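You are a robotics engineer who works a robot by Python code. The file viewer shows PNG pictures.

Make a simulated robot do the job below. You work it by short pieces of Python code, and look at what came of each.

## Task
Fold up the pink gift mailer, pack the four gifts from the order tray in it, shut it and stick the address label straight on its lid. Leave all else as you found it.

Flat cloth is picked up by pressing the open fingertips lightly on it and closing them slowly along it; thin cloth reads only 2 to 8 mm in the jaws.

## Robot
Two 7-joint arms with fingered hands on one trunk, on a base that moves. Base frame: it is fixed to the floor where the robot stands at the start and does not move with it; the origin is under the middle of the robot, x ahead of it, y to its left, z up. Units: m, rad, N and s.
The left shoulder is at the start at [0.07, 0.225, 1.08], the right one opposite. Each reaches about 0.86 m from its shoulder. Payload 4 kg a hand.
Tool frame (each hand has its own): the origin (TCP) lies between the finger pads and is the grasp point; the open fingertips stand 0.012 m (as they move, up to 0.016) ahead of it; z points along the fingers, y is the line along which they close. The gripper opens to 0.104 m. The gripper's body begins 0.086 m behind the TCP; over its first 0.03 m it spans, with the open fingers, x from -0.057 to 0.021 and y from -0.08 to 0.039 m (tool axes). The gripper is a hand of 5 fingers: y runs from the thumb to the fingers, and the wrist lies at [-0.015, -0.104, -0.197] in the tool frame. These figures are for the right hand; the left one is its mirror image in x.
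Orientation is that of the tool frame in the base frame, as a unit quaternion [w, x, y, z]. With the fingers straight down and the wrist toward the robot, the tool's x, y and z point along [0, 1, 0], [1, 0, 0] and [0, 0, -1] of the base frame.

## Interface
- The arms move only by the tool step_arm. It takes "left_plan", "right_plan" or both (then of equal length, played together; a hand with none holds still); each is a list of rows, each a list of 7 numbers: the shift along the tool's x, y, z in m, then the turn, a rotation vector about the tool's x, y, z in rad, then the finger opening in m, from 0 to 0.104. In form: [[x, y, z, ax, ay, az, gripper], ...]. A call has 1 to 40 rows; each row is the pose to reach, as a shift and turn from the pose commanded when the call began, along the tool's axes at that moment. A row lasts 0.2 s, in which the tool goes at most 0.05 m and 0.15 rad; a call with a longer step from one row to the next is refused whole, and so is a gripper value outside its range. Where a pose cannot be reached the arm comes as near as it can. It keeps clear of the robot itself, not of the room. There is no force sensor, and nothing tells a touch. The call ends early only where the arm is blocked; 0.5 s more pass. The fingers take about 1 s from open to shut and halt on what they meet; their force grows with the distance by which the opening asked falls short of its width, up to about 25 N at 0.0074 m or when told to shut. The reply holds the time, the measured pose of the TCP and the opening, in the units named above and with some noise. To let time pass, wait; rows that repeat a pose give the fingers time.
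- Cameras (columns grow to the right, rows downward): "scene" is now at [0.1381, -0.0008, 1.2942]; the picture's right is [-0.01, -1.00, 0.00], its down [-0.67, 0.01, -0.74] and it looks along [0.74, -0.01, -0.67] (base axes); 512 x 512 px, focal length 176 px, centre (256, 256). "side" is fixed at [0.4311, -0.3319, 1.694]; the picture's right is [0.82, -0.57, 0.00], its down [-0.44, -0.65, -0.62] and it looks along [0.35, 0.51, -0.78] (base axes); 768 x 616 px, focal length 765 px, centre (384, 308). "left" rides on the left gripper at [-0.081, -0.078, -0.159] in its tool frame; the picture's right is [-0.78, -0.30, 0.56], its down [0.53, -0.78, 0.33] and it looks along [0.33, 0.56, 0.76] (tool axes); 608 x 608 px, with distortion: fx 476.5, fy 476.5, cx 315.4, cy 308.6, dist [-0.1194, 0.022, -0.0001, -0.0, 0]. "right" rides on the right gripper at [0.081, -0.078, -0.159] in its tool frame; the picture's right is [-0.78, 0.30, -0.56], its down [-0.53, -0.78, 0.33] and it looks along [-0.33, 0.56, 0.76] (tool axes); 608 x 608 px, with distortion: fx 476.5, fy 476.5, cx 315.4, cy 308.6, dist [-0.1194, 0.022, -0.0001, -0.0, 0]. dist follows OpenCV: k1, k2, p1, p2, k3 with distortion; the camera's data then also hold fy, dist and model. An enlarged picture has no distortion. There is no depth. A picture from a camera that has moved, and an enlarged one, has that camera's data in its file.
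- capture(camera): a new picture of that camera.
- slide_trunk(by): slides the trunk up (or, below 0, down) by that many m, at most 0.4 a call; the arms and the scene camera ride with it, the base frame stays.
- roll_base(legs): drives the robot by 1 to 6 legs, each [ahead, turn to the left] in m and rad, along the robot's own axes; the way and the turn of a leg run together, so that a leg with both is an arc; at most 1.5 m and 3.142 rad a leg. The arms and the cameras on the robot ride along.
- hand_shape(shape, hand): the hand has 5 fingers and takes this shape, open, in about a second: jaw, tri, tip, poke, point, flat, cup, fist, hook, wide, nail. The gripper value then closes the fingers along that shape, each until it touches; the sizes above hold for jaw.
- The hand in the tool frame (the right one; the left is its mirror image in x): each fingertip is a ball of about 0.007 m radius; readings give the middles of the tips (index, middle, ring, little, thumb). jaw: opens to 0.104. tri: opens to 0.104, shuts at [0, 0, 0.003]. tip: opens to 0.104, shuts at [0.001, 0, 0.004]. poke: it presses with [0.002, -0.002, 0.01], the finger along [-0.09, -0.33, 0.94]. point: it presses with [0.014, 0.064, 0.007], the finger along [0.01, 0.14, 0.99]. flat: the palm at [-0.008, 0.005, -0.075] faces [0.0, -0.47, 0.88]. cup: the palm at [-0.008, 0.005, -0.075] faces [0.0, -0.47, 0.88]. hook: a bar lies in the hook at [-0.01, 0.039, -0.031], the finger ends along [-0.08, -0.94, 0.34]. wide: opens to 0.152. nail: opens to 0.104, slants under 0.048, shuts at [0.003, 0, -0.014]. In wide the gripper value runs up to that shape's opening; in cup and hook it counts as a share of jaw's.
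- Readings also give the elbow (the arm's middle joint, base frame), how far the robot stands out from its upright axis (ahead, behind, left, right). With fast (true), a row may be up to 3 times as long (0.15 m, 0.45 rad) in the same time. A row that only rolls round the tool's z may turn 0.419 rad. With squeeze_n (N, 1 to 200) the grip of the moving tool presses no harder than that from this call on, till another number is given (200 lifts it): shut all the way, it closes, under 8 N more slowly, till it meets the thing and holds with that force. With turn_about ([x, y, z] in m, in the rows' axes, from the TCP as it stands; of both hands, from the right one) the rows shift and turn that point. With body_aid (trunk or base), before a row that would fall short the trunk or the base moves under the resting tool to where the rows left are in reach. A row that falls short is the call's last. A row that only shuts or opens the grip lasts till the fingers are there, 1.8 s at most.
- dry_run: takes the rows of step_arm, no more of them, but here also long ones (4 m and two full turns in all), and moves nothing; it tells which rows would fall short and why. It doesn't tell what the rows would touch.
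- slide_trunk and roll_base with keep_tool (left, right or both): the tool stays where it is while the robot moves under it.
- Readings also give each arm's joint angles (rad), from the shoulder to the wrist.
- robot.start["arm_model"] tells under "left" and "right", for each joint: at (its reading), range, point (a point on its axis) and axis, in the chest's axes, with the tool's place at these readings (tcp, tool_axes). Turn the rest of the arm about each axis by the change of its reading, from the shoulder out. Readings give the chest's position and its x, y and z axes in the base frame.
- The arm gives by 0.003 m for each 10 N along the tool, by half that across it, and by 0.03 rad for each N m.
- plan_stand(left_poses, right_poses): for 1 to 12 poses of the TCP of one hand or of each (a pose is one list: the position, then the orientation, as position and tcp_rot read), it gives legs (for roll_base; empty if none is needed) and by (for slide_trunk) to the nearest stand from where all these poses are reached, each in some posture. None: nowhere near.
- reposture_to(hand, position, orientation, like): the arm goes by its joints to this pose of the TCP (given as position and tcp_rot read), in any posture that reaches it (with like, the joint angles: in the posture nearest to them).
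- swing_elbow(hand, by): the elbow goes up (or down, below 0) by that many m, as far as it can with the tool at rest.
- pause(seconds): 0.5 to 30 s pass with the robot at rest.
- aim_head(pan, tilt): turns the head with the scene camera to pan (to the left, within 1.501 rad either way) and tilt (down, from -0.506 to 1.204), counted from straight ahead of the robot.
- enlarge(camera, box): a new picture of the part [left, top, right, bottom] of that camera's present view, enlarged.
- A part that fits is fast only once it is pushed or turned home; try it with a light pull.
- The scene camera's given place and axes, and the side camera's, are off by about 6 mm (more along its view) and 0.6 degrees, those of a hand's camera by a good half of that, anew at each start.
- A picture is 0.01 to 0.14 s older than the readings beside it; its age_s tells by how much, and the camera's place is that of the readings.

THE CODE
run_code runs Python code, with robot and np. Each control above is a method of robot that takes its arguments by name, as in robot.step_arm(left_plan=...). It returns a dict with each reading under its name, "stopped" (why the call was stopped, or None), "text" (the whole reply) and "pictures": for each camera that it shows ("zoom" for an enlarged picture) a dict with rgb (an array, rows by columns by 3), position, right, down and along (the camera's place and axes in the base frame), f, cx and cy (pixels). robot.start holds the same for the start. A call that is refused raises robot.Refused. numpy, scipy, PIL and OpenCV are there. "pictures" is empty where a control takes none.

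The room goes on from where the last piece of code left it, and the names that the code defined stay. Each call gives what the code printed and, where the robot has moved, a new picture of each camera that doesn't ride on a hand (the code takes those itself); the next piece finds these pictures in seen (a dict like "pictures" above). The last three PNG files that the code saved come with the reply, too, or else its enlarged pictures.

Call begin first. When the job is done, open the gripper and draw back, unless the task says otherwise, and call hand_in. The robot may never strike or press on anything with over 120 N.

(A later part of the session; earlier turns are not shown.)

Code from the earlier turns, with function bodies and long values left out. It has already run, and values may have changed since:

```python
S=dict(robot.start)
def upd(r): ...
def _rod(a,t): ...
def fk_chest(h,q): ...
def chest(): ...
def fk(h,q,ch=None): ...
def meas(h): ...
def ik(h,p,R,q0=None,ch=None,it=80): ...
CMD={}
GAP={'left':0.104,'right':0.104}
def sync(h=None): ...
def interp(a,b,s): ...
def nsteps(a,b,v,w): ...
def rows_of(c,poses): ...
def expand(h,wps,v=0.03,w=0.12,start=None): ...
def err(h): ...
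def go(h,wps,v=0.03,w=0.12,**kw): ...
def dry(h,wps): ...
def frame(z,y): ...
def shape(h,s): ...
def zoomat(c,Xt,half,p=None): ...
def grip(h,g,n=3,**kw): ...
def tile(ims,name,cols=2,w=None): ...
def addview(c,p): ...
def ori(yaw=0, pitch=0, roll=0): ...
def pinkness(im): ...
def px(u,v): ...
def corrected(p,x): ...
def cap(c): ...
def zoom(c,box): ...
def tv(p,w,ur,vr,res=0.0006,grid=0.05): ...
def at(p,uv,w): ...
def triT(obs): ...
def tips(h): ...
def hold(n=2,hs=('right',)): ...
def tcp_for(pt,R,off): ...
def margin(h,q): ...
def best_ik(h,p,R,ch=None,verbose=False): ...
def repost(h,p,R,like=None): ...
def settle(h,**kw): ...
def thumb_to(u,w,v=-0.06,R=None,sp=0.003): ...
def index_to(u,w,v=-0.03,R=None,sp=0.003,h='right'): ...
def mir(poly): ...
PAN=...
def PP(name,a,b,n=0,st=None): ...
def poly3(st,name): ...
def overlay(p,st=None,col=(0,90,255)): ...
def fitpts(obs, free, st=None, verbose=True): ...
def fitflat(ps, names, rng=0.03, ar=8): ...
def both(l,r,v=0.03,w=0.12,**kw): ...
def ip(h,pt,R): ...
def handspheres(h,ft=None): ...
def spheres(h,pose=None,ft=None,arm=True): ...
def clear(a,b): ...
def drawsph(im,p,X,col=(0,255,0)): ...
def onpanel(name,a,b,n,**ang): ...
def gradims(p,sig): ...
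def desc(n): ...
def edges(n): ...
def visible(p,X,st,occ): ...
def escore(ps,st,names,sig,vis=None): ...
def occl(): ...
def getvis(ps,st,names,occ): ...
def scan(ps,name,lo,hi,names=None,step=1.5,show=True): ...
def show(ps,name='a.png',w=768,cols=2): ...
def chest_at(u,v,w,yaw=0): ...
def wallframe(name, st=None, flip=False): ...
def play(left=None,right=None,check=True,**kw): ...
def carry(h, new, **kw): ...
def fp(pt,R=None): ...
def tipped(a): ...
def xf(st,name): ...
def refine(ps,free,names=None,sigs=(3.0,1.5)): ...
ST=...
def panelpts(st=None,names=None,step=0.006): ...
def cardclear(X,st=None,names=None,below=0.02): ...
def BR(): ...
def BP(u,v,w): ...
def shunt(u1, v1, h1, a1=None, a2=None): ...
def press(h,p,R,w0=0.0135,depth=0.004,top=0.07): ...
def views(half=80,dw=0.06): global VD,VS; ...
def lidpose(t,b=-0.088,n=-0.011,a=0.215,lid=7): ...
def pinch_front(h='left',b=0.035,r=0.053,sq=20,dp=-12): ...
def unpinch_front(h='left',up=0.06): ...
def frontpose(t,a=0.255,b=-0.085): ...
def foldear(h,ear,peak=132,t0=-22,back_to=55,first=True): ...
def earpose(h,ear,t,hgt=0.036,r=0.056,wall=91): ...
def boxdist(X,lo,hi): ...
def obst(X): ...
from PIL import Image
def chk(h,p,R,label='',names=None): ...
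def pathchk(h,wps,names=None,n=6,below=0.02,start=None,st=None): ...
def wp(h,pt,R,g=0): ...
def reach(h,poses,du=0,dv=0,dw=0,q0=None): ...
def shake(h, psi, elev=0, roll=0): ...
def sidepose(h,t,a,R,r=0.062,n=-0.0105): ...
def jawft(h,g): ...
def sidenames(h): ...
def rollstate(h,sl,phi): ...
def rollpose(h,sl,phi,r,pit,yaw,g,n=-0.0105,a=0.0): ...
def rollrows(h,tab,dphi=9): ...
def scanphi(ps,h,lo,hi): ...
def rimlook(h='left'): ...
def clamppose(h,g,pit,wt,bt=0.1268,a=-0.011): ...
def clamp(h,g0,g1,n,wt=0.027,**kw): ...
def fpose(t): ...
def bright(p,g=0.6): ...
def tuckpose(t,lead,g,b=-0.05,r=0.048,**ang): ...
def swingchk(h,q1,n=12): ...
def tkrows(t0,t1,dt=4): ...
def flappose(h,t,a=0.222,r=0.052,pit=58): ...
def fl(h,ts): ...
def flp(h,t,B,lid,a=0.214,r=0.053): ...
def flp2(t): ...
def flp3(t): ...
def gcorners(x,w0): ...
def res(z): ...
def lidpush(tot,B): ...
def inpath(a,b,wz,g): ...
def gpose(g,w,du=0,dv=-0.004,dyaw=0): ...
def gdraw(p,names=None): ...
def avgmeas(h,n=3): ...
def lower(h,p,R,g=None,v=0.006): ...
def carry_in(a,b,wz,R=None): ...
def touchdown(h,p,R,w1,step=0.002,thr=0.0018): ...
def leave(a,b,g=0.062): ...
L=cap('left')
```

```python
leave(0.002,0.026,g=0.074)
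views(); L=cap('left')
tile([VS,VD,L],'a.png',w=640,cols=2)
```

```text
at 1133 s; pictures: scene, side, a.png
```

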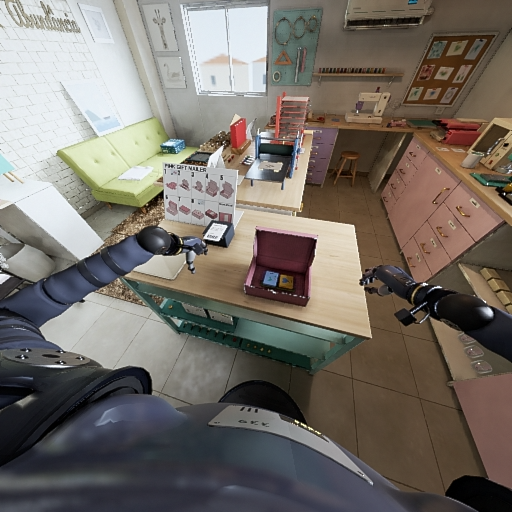

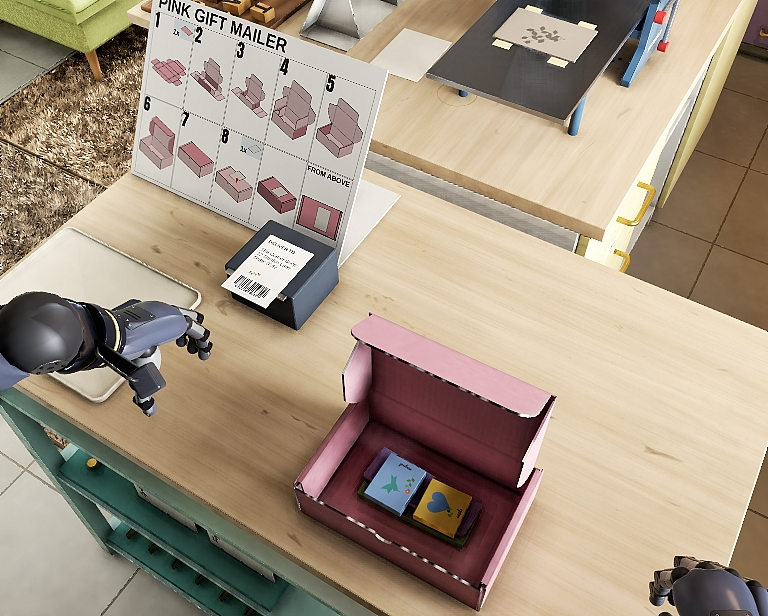

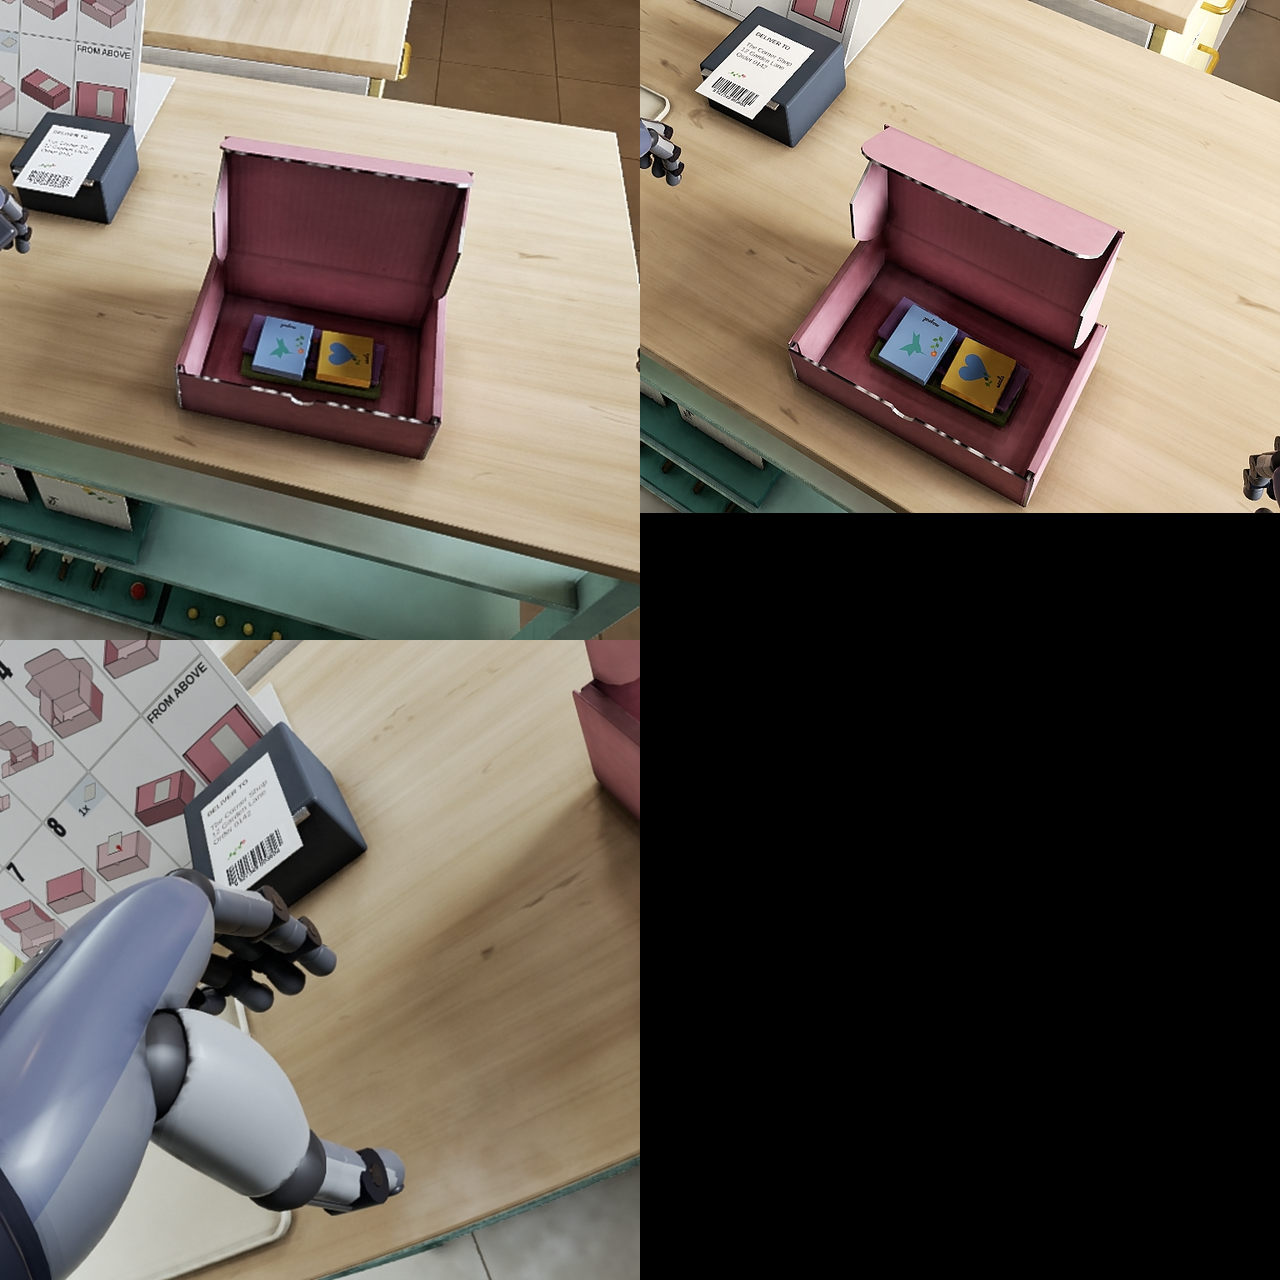

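```python
print(PAN)
z=zoom('side',[135,90,365,250]); Image.fromarray(z['rgb']).save('a.png')
```

```text
{'floor': (None, None, None, [(-0.076, -0.118), (-0.076, 0.118), (0.076, 0.118), (0.076, -0.118)]), 'F': ('floor', (-0.076, 0), (-1, 0), [(-0.076, 0.1145), (-0.151, 0.1145), (-0.151, 0.011), (-0.141, 0.0), (-0.151, -0.011), (-0.151, -0.1145), (-0.076, -0.1145)]), 'B': ('floor', (0.076, 0), (1, 0), [(0.076, 0.1145), (0.152, 0.1145), (0.152, -0.1145), (0.076, -0.1145)]), 'lid': ('B', (0.152, 0), (1, 0), [(0.152, 0.107), (0.3, 0.107), (0.3, -0.107), (0.152, -0.107)]), 'tuck': ('lid', (0.3, 0), (1, 0), [(0.3, 0.101), (0.35, 0.101), (0.363, 0.095), (0.368, 0.081), (0.368, -0.081), (0.363, -0.095), (0.35, -0.101), (0.3, -0.101)]), 'eFL': ('F', (0, 0.115), (0, 1), [(-0.08, 0.115), (-0.08, 0.187), (-0.132, 0.187), (-0.145, 0.163), (-0.149, 0.115)]), 'eBL': ('B', (0, 0.115), (0, 1), [(0.08, 0.115), (0.08, 0.187), (0.132, 0.187), (0.145, 0.163), (0.149, 0.115)]), 'SL': ('floor', (0, 0.118), (0, 1), [(-0.077, 0.118), (-0.077, 0.194), (0.077, 0.194), (0.077, 0.118)]), 'rL': ('SL', (0, 0.194), (0, 1), [(-0.0735, 0.194), (-0.0735, 0.2), (0.0735, 0.2), (0.0735, 0.194)]), 'iL': ('rL', (0, 0.2), (0, 1), [(-0.0735, 0.2), (-0.071, 0.2725), (-0.055, 0.2725), (-0.053, 0.276), (-0.028, 0.276), (-0.026, 0.2725), (0.026, 0.2725), (0.028, 0.276), (0.053, 0.276), (0.055, 0.2725), (0.071, 0.2725), (0.0735, 0.2)]), 'fL': ('lid', (0, 0.107), (0, 1), [(0.153, 0.107), (0.156, 0.122), (0.167, 0.139), (0.188, 0.156), (0.217, 0.172), (0.27, 0.172), (0.292, 0.107)]), 'eFR': ('F', (0, -0.115), (0, -1), [(-0.08, -0.115), (-0.08, -0.187), (-0.132, -0.187), (-0.145, -0.163), (-0.149, -0.115)]), 'eBR': ('B', (0, -0.115), (0, -1), [(0.08, -0.115), (0.08, -0.187), (0.132, -0.187), (0.145, -0.163), (0.149, -0.115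)]), 'SR': ('floor', (0, -0.118), (0, -1), [(-0.077, -0.118), (-0.077, -0.194), (0.077, -0.194), (0.077, -0.118)]), 'rR': ('SR', (0, -0.194), (0, -1), [(-0.0735, -0.194), (-0.0735, -0.2), (0.0735, -0.2), (0.0735, -0.194)]), 'iR': ('rR', (0, -0.2), (0, -1), [(-0.0735, -0.2), (-0.071, -0.2725), (-0.055, -0.2725), (-0.053, -0.276), (-0.028, -0.276), (-0.026, -0.2725), (0.026, -0.2725), (0.028, -0.276), (0.053, -0.276), (0.055, -0.2725), (0.071, -0.2725), (0.0735, -0.2)]), 'fR': ('lid', (0, -0.107), (0, -1), [(0.153, -0.107), (0.156, -0.122), (0.167, -0.139), (0.188, -0.156), (0.217, -0.172), (0.27, -0.172), (0.292, -0.107)])}
at 1133 s; pictures: a.png
```

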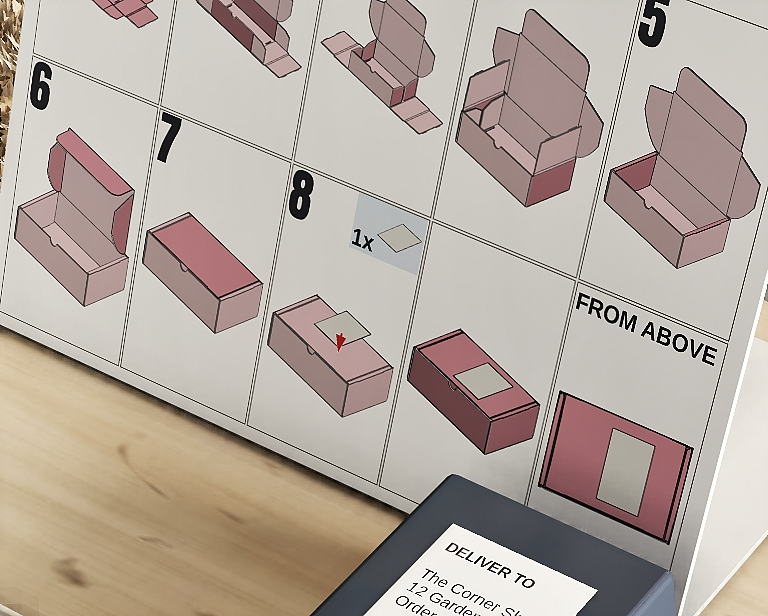

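```python
views(); 
refine([VS,VD],['u','v','yaw','F','lid','tuck','fL','fR'])
show([VS,VD])
def strad(th,t,phi,r2=0.038,b=0.0,off_t=0.0,off_l=0.0,h='right',g=None):
    s=dict(ST); s['lid']=180-th-ST['B']; s['tuck']=t
    R=BR()@ori(0,phi)
    pt=PP('tuck',0.3+r2,b,-0.0105-off_t,st=s)
    Rl_,tl_=xf(s,'lid')
    def f(g):
        ft=jawft(h,g); p=pt-R@ft[4]; q=Rl_.T@(p+R@ft[1]-tl_); return p,q
    if g is None:
        q0,q1=f(0.0)[1],f(0.1)[1]; g=0.1*((-0.0105-off_l)-q0[2])/(q1[2]-q0[2])
    p,q=f(g)
    return (p,R,float(g)),s,0.3-q[0]
PL=[(90,60,-10),(90,75,-12),(88,90,-15),(82,100,-17),(75,105,-17),(62,105,-9.5),(50,105,2.5),(38,105,14.5),(27,105,25.5),(19,103,32.5)]
for a in PL:
    P,s,r1=strad(*a); X=spheres('right',P,ft=jawft('right',P[2]),arm=False)
    print(a,P[0],round(P[2],4),'r1',round(r1,4),cardclear(X,st=s,below=0.012))
for dw in (0,0.05,0.1,0.15):
    print(dw,reach('right',[strad(*a)[0] for a in PL],dw=dw))
```

```text
{'u': -0.0811, 'v': 0.0072, 'yaw': 0.8, 'F': 86.8, 'lid': -0.6, 'tuck': 60.2, 'fL': 94.0, 'fR': 92.5}
(90, 60, -10) [-0.0128  0.0082  0.2551] 0.0238 r1 -0.0203 {'tuck': (0.001, 75)}
(90, 75, -12) [-0.0158  0.0082  0.2456] 0.0306 r1 -0.0095 {'lid': (0.005, 26), 'tuck': (0.001, 75)}
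(88, 90, -15) [-0.0229  0.0081  0.2328] 0.0359 r1 0.0054 {'lid': (0.001, 26), 'tuck': (0.001, 75)}
(82, 100, -17) [-0.0374  0.0079  0.219 ] 0.0403 r1 0.0206 {'lid': (0.001, 26), 'tuck': (0.001, 75)}
(75, 105, -17) [-0.0519  0.0077  0.2066] 0.0444 r1 0.0321 {'lid': (0.001, 26), 'tuck': (0.001, 75)}
(62, 105, -9.5) [-0.0773  0.0073  0.1896] 0.0486 r1 0.0393 {'lid': (0.001, 26), 'tuck': (0.001, 75)}
(50, 105, 2.5) [-0.0986  0.007   0.1722] 0.0486 r1 0.0393 {'lid': (0.001, 26), 'tuck': (0.001, 75)}
(38, 105, 14.5) [-0.1158  0.0068  0.1507] 0.0486 r1 0.0393 {'lid': (0.001, 26), 'tuck': (0.001, 75)}
(27, 105, 25.5) [-0.1274  0.0066  0.1282] 0.0486 r1 0.0393 {'lid': (0.001, 26), 'tuck': (0.001, 75)}
(19, 103, 32.5) [-0.1336  0.0065  0.111 ] 0.0494 r1 0.0393 {'F': (0.009, 75), 'lid': (0.001, 26), 'tuck': (0.001, 75)}
0 [(0.0, 0.28, 6), (0.0, 0.28, 6), (0.0, 0.27, 6), (0.0, 0.25, 6), (0.0, 0.24, 6), (0.0, 0.25, 6), (0.0, 0.27, 6), (0.0, 0.27, 6), (0.0, 0.27, 6), (0.0, 0.26, 6)]
0.05 [(0.0, 0.35, 6), (0.0, 0.35, 6), (0.0, 0.34, 6), (0.0, 0.32, 6), (0.0, 0.31, 6), (0.0, 0.33, 6), (0.0, 0.35, 6), (0.0, 0.36, 6), (0.0, 0.36, 6), (0.0, 0.36, 6)]
0.1 [(0.0, 0.42, 6), (0.0, 0.42, 6), (0.0, 0.42, 6), (0.0, 0.4, 6), (0.0, 0.4, 6), (0.0, 0.41, 6), (0.0, 0.44, 6), (0.0, 0.46, 6), (0.0, 0.47, 6), (0.0, 0.47, 6)]
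0.15 [(0.0, 0.48, 2), (0.0, 0.47, 2), (0.0, 0.46, 2), (0.0, 0.47, 2), (0.0, 0.49, 2), (0.0, 0.51, 6), (0.0, 0.54, 6), (0.0, 0.57, 6), (0.0, 0.59, 6), (0.0, 0.59, 6)]
at 1133 s; pictures: a.png
```

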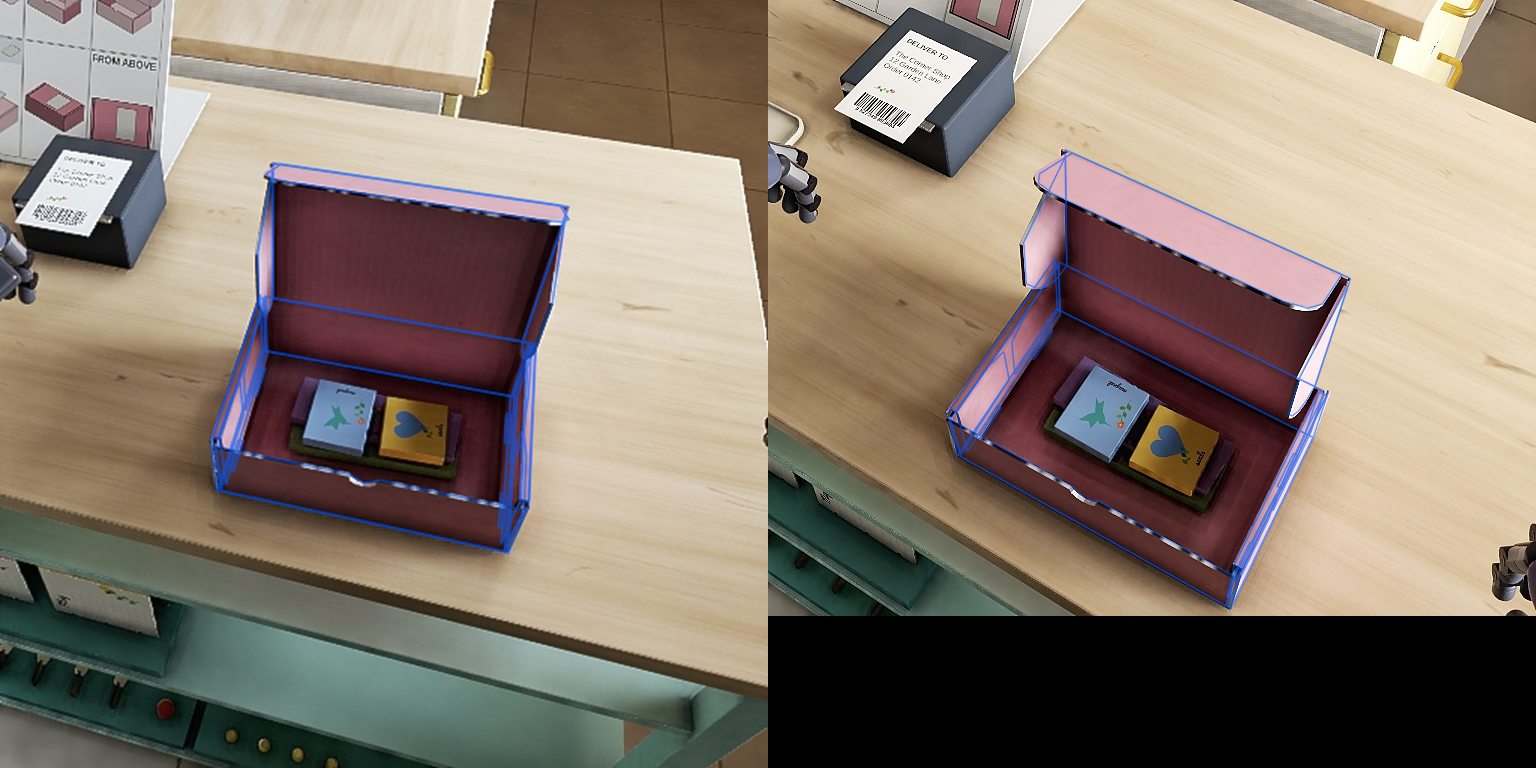

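```python
r=upd(robot.slide_trunk(by=0.10)); sync('left'); sync('right')
print(meas('left')[0],meas('right')[0],chest()[0])
CL=np.array([-0.081,-0.078,-0.159]); AL=np.array([0.33,0.56,0.76]); RL_=np.array([-0.78,-0.30,0.56]); DL=np.array([0.53,-0.78,0.33])
def camuv(p,R,X):
    d=R.T@(np.array(X)-(p+R@CL)); return np.round(np.array([d@RL_,d@DL])/(d@AL)*476+[315,308])
for yaw in (-60,-75,-90):
  for pit in (25,40):
    for p in ([-0.12,0.22,0.11],[-0.16,0.22,0.12]):
        p=np.array(p);R=ori(yaw,pit)
        print(yaw,pit,p,reach('left',[(p,R)]),camuv(p,R,BP(-0.08,0.1,0.08)),camuv(p,R,BP(0.076,0.1,0.08)),camuv(p,R,BP(0,0,0.2)),p+R@CL)
```

```text
[-0.1403  0.3022  0.2311] [-0.1098 -0.268   0.24  ] [-0.6162 -0.0338  0.5215]
-60 25 [-0.12  0.22  0.11] [(0.0, 0.81, 5)] [499. 228.] [292. 293.] [307.  24.] [-0.2591  0.2989  0.2211]
-60 25 [-0.16  0.22  0.12] [(0.0, 0.75, 5)] [439. 261.] [267. 311.] [277.  72.] [-0.2991  0.2989  0.2311]
-60 40 [-0.12  0.22  0.11] [(0.0, 0.79, 3)] [524. 263.] [326. 336.] [357.  94.] [-0.2711  0.3198  0.1817]
-60 40 [-0.16  0.22  0.12] [(0.0, 0.96, 4)] [467. 301.] [302. 356.] [330. 136.] [-0.3111  0.3198  0.1917]
-75 25 [-0.12  0.22  0.11] [(0.0, 0.83, 5)] [447. 236.] [251. 333.] [244.  82.] [-0.2339  0.3322  0.2211]
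-75 25 [-0.16  0.22  0.12] [(0.0, 0.79, 5)] [395. 276.] [225. 358.] [216. 127.] [-0.2739  0.3322  0.2311]
-75 40 [-0.12  0.22  0.11] [(0.0, 0.65, 5)] [475. 275.] [282. 372.] [300. 143.] [-0.2402  0.3555  0.1817]
-75 40 [-0.16  0.22  0.12] [(0.0, 0.61, 5)] [424. 317.] [256. 398.] [273. 183.] [-0.2802  0.3555  0.1917]
-90 25 [-0.12  0.22  0.11] [(0.0, 0.59, 6)] [399. 252.] [214. 379.] [185. 137.] [-0.201   0.3579  0.2211]
-90 25 [-0.16  0.22  0.12] [(0.0, 0.66, 6)] [355. 298.] [186. 413.] [159. 182.] [-0.241   0.3579  0.2311]
-90 40 [-0.12  0.22  0.11] [(0.0, 0.4, 6)] [429. 293.] [241. 413.] [245. 189.] [-0.201   0.382   0.1817]
-90 40 [-0.16  0.22  0.12] [(0.0, 0.48, 6)] [384. 339.] [210. 447.] [217. 228.] [-0.241   0.382   0.1917]
at 1135 s; pictures: scene, side
```

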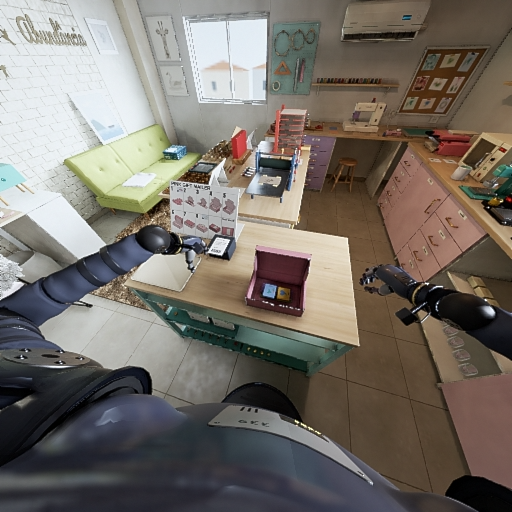

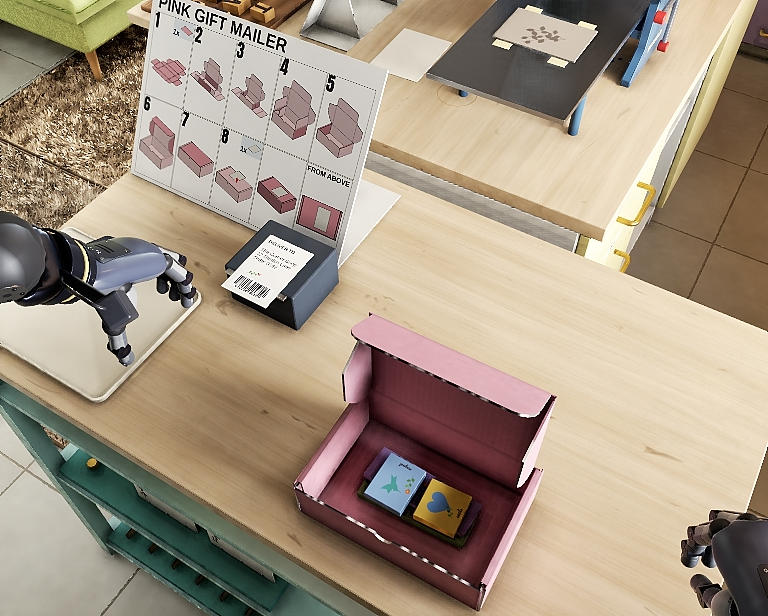

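```python
LW=[(np.array([-0.13,0.27,0.17]),ori(-50,20),0.004),(np.array([-0.11,0.225,0.11]),ori(-85,35),0.004)]
pathchk('left',LW)
P0=strad(90,60,-10,off_t=0.03,g=0.04)[0]
RW=[(np.array([-0.10,-0.22,0.31]),ori(20,10),0.04),(np.array([-0.03,0.008,0.31]),P0[1],0.04),P0]
pathchk('right',RW,below=0.03)
print(reach('right',RW))
go('left',LW,v=0.03,quiet=True); go('right',RW,v=0.03,quiet=True,squeeze_n=15); hold(2,('right',))
print(err('right'),err('left'))
views(half=75,dw=0.1); L=cap('left'); Rr=cap('right'); show([VS,VD,L,Rr],w=640)
```

```text
left seg 0 {}
left seg 1 {}
right seg 0 {}
right seg 1 {}
right seg 2 {}
[(0.0, 0.3, 4), (0.0, 0.32, 6), (0.0, 0.46, 6)]
(array([ 0.0015,  0.0002, -0.002 ]), array([-0.002 ,  0.0044, -0.0004])) (array([ 0.0014, -0.0006,  0.0007]), array([-0.0015, -0.0057,  0.0043]))
at 1142 s; pictures: scene, side, a.png
```

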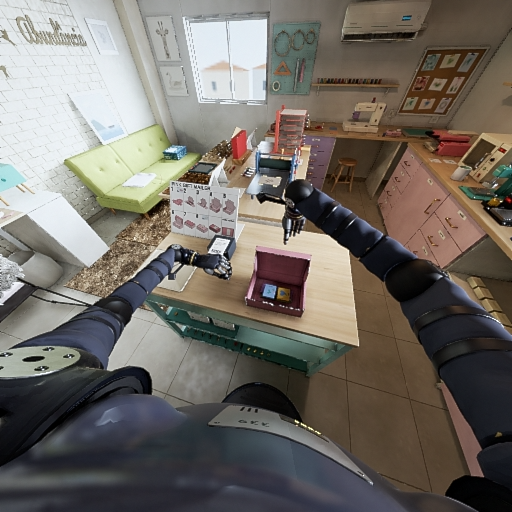

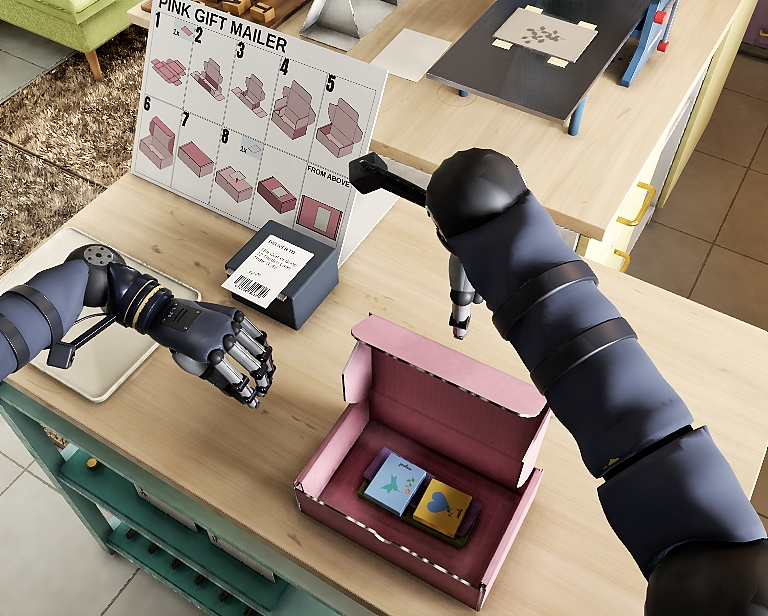

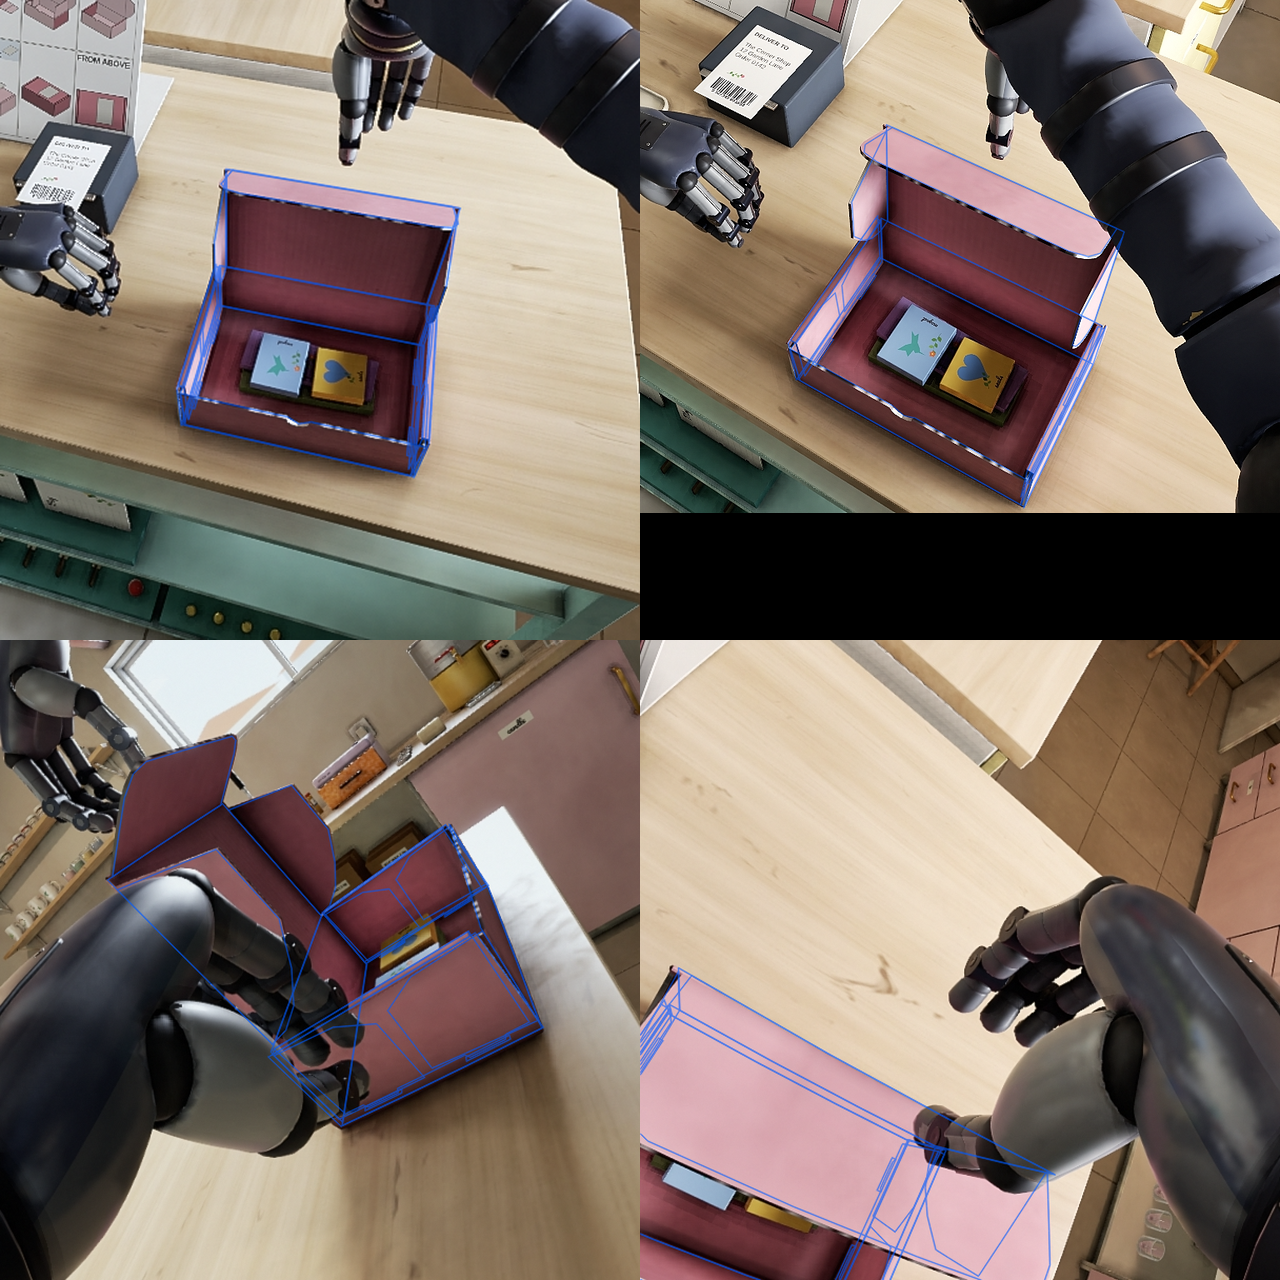

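```python
def look(free=('u','v','yaw','lid','tuck'),useR=False):
    global L,Rr
    views(half=75,dw=0.09); L=cap('left'); Rr=cap('right')
    if free: refine([VS,VD,L]+([Rr] if useR else []),list(free))
    show([VS,VD,L,Rr],w=640)
settle('right',quiet=True)
wp=[strad(90,60,-10,off_t=0.006,g=0.04)[0],strad(90,62,-10,g=0.04)[0],strad(89,75,-12,g=0.04)[0],strad(87,90,-15,g=0.042)[0]]
go('right',wp,v=0.005,w=0.05,quiet=True); hold(2,('right',))
ST.update(lid=3,tuck=90); look()
```

```text
{'u': -0.0807, 'v': 0.0074, 'yaw': 1.2, 'lid': 7.5, 'tuck': 77.6}
at 1147 s; pictures: scene, side, a.png
```

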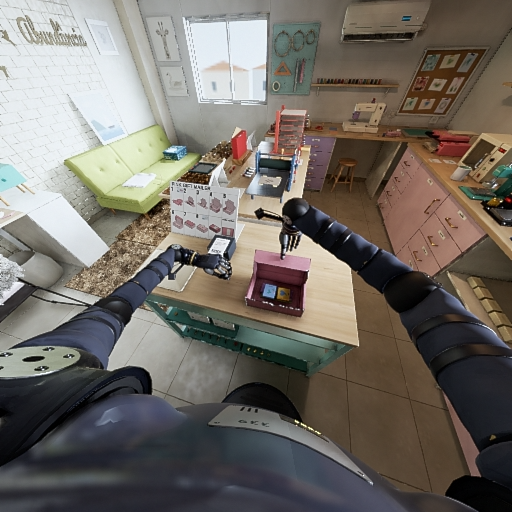

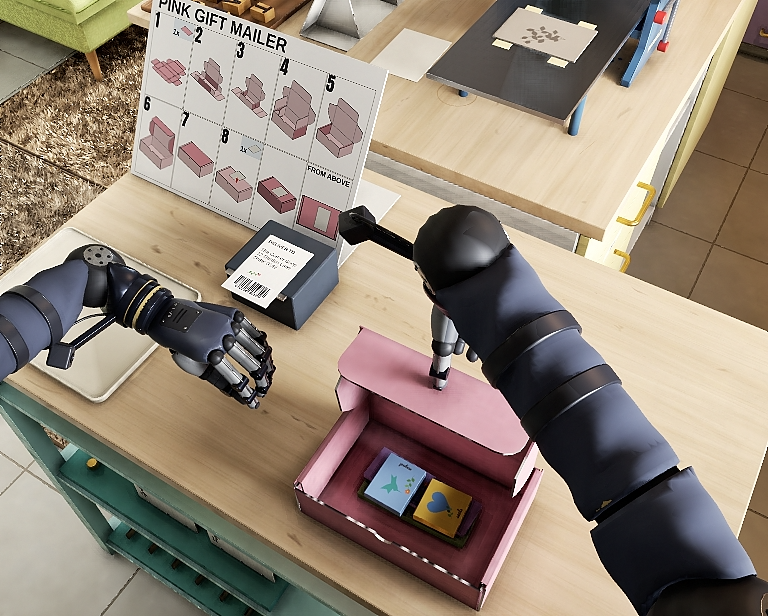

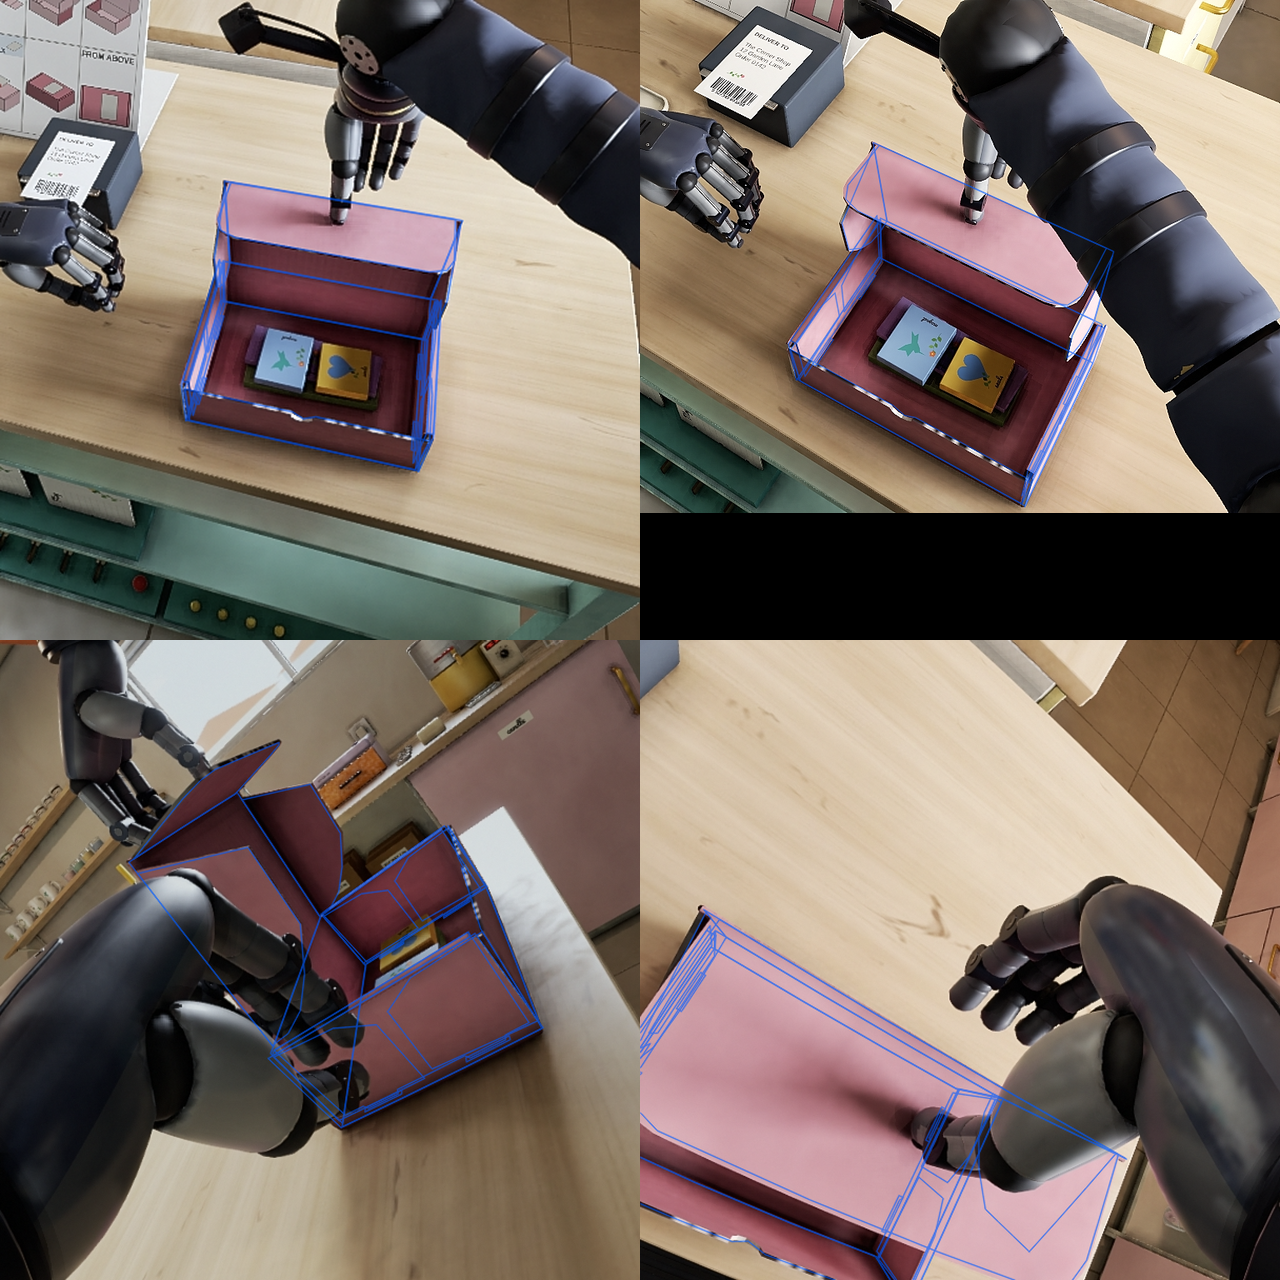

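```python
def inpanel(name,P):
    R,t=xf(ST,name); return (np.array(P)-t)@R
def rep():
    tp=tips('right'); print('thumb in tuck',inpanel('tuck',tp[4])-[0.3,0,0],' fingers in lid',(inpanel('lid',tp[:3])-[0.3,0,0]).round(4).tolist(),'gap',S['right_finger_gap'],GAP['right'])
    E=[inpanel('floor',PP('tuck',0.368,0,-0.003)),inpanel('floor',PP('F',-0.151,0.05,0))]; print('tuck tip',E[0],'rim',E[1],'radii',[round(float(np.hypot(e[0]-0.076,e[2]-0.076)),4) for e in E])
rep()
wp=[strad(81,90,-15,off_l=0.005)[0],strad(75,100,-15,off_l=0.003)[0]]
go('right',wp,v=0.005,w=0.05,quiet=True); hold(2,('right',))
ST.update(lid=18,tuck=98); look(); rep()
```

```text
thumb in tuck [ 0.0295  0.0015 -0.01  ]  fingers in lid [[-0.0076, 0.0067, -0.0264], [-0.0074, -0.0102, -0.0269], [-0.0038, -0.027, -0.0278]] gap 0.0421 0.042
tuck tip [-0.0106 -0.      0.2316] rim [-0.0802  0.05    0.0749] radii [0.1781, 0.1562]
{'u': -0.0813, 'v': 0.0077, 'yaw': 1.2, 'lid': 19.5, 'tuck': 94.2}
thumb in tuck [ 0.025   0.0008 -0.0115]  fingers in lid [[-0.0264, 0.0062, -0.0232], [-0.0261, -0.0113, -0.0244], [-0.0233, -0.0282, -0.026]] gap 0.047 0.0463831854207594
tuck tip [-0.0367  0.      0.1911] rim [-0.0802  0.05    0.0749] radii [0.161, 0.1562]
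at 1150 s; pictures: scene, side, a.png
```

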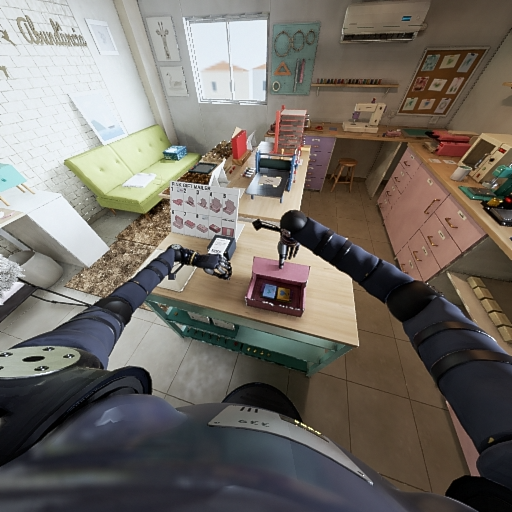

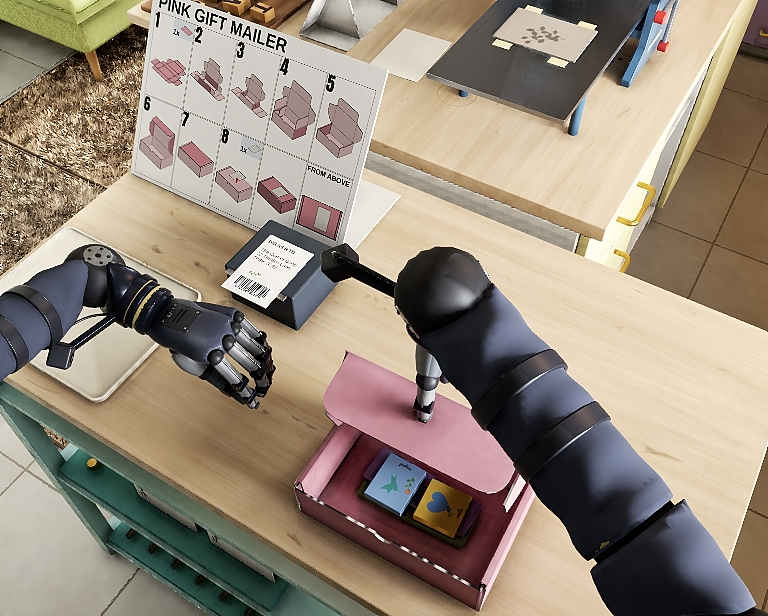

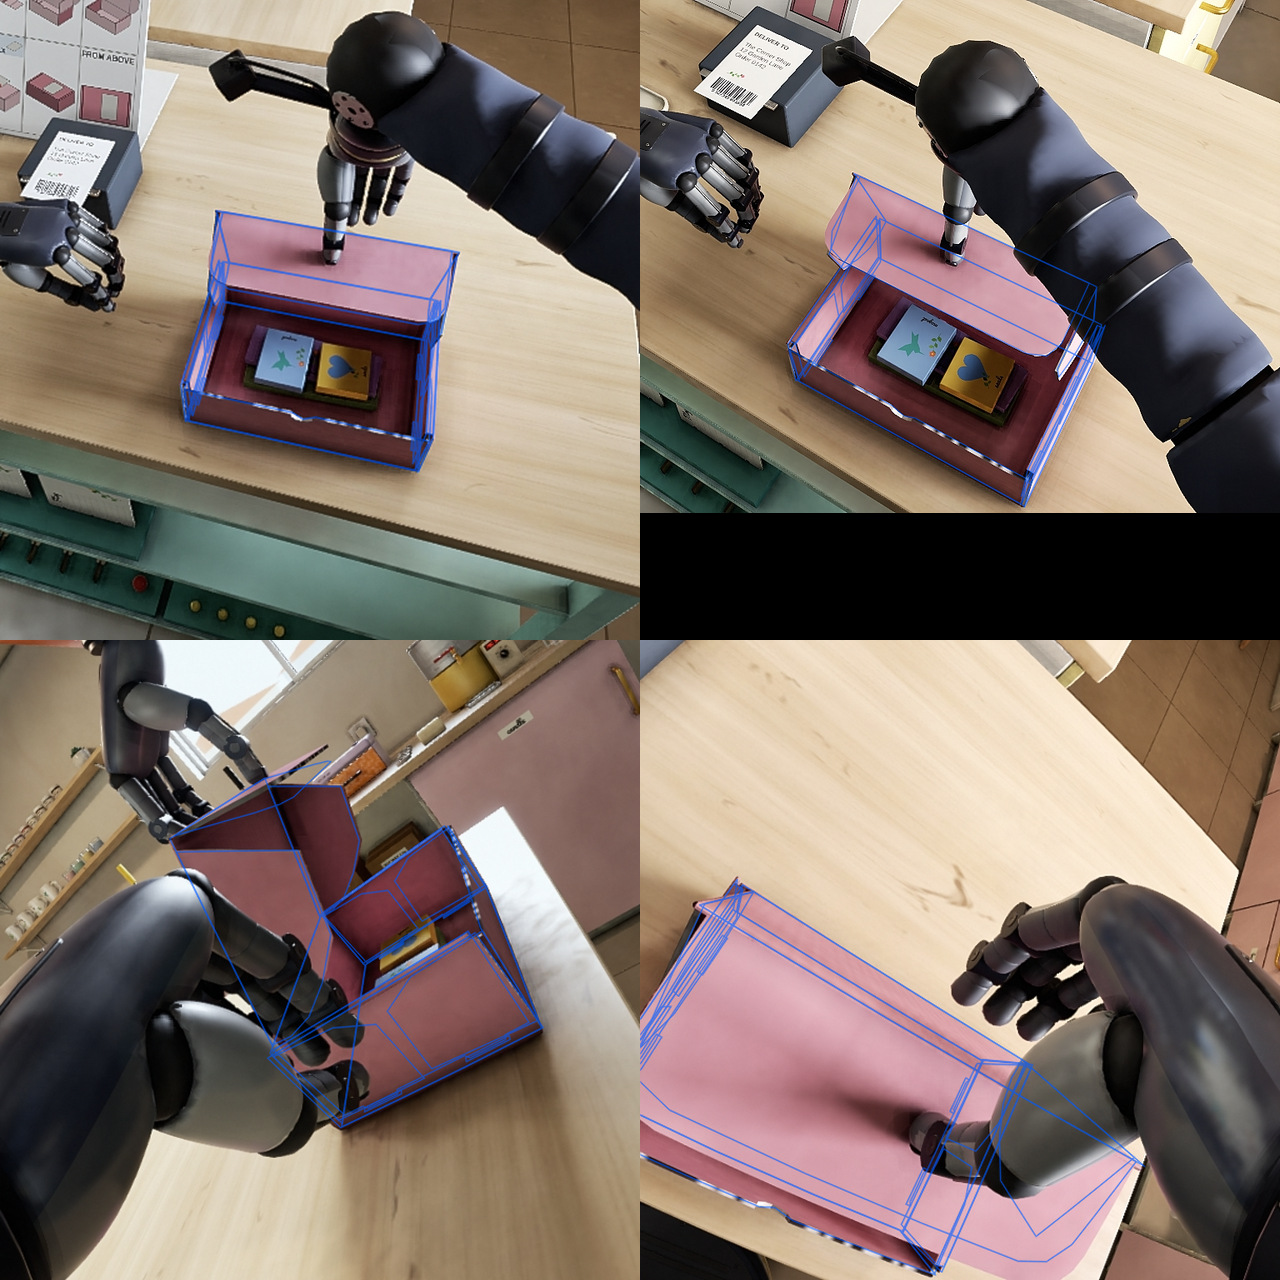

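```python
def gridfit(ps,lids,tucks,sig=2.0):
    names=['lid','tuck','fL','fR']; occ=occl(); vis=getvis(ps,ST,names,occ); out=[]
    for l in lids:
        for t in tucks:
            s=dict(ST,lid=l,tuck=t); out.append((escore(ps,s,names,sig,vis),l,t))
    out.sort(reverse=True); print([(round(a,2),b,c) for a,b,c in out[:6]]); ST.update(lid=float(out[0][1]),tuck=float(out[0][2]))
gridfit([VS,VD,L],np.arange(14,27,1.0),np.arange(78,104,2.0))
refine([VS,VD,L],['u','v','yaw','lid','tuck'],sigs=(1.5,)); rep()
ZL=zoom('left',[60,40,440,420])
tile([overlay(ZL),overlay(Rr),overlay(VS),overlay(VD)],'a.png',w=700)
```

```text
[(np.float64(507.65), np.float64(20.0), np.float64(82.0)), (np.float64(504.95), np.float64(20.0), np.float64(84.0)), (np.float64(504.15), np.float64(20.0), np.float64(80.0)), (np.float64(497.73), np.float64(20.0), np.float64(86.0)), (np.float64(491.16), np.float64(19.0), np.float64(86.0)), (np.float64(490.76), np.float64(20.0), np.float64(78.0))]
{'u': -0.0812, 'v': 0.0078, 'yaw': 1.1, 'lid': 19.7, 'tuck': 82.6}
thumb in tuck [ 0.0262  0.0007 -0.0064]  fingers in lid [[-0.0265, 0.0062, -0.0237], [-0.0262, -0.0114, -0.0249], [-0.0234, -0.0283, -0.0266]] gap 0.047 0.0463831854207594
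tuck tip [-0.0409 -0.      0.2039] rim [-0.0802  0.05    0.0749] radii [0.1732, 0.1562]
at 1150 s; pictures: a.png
```

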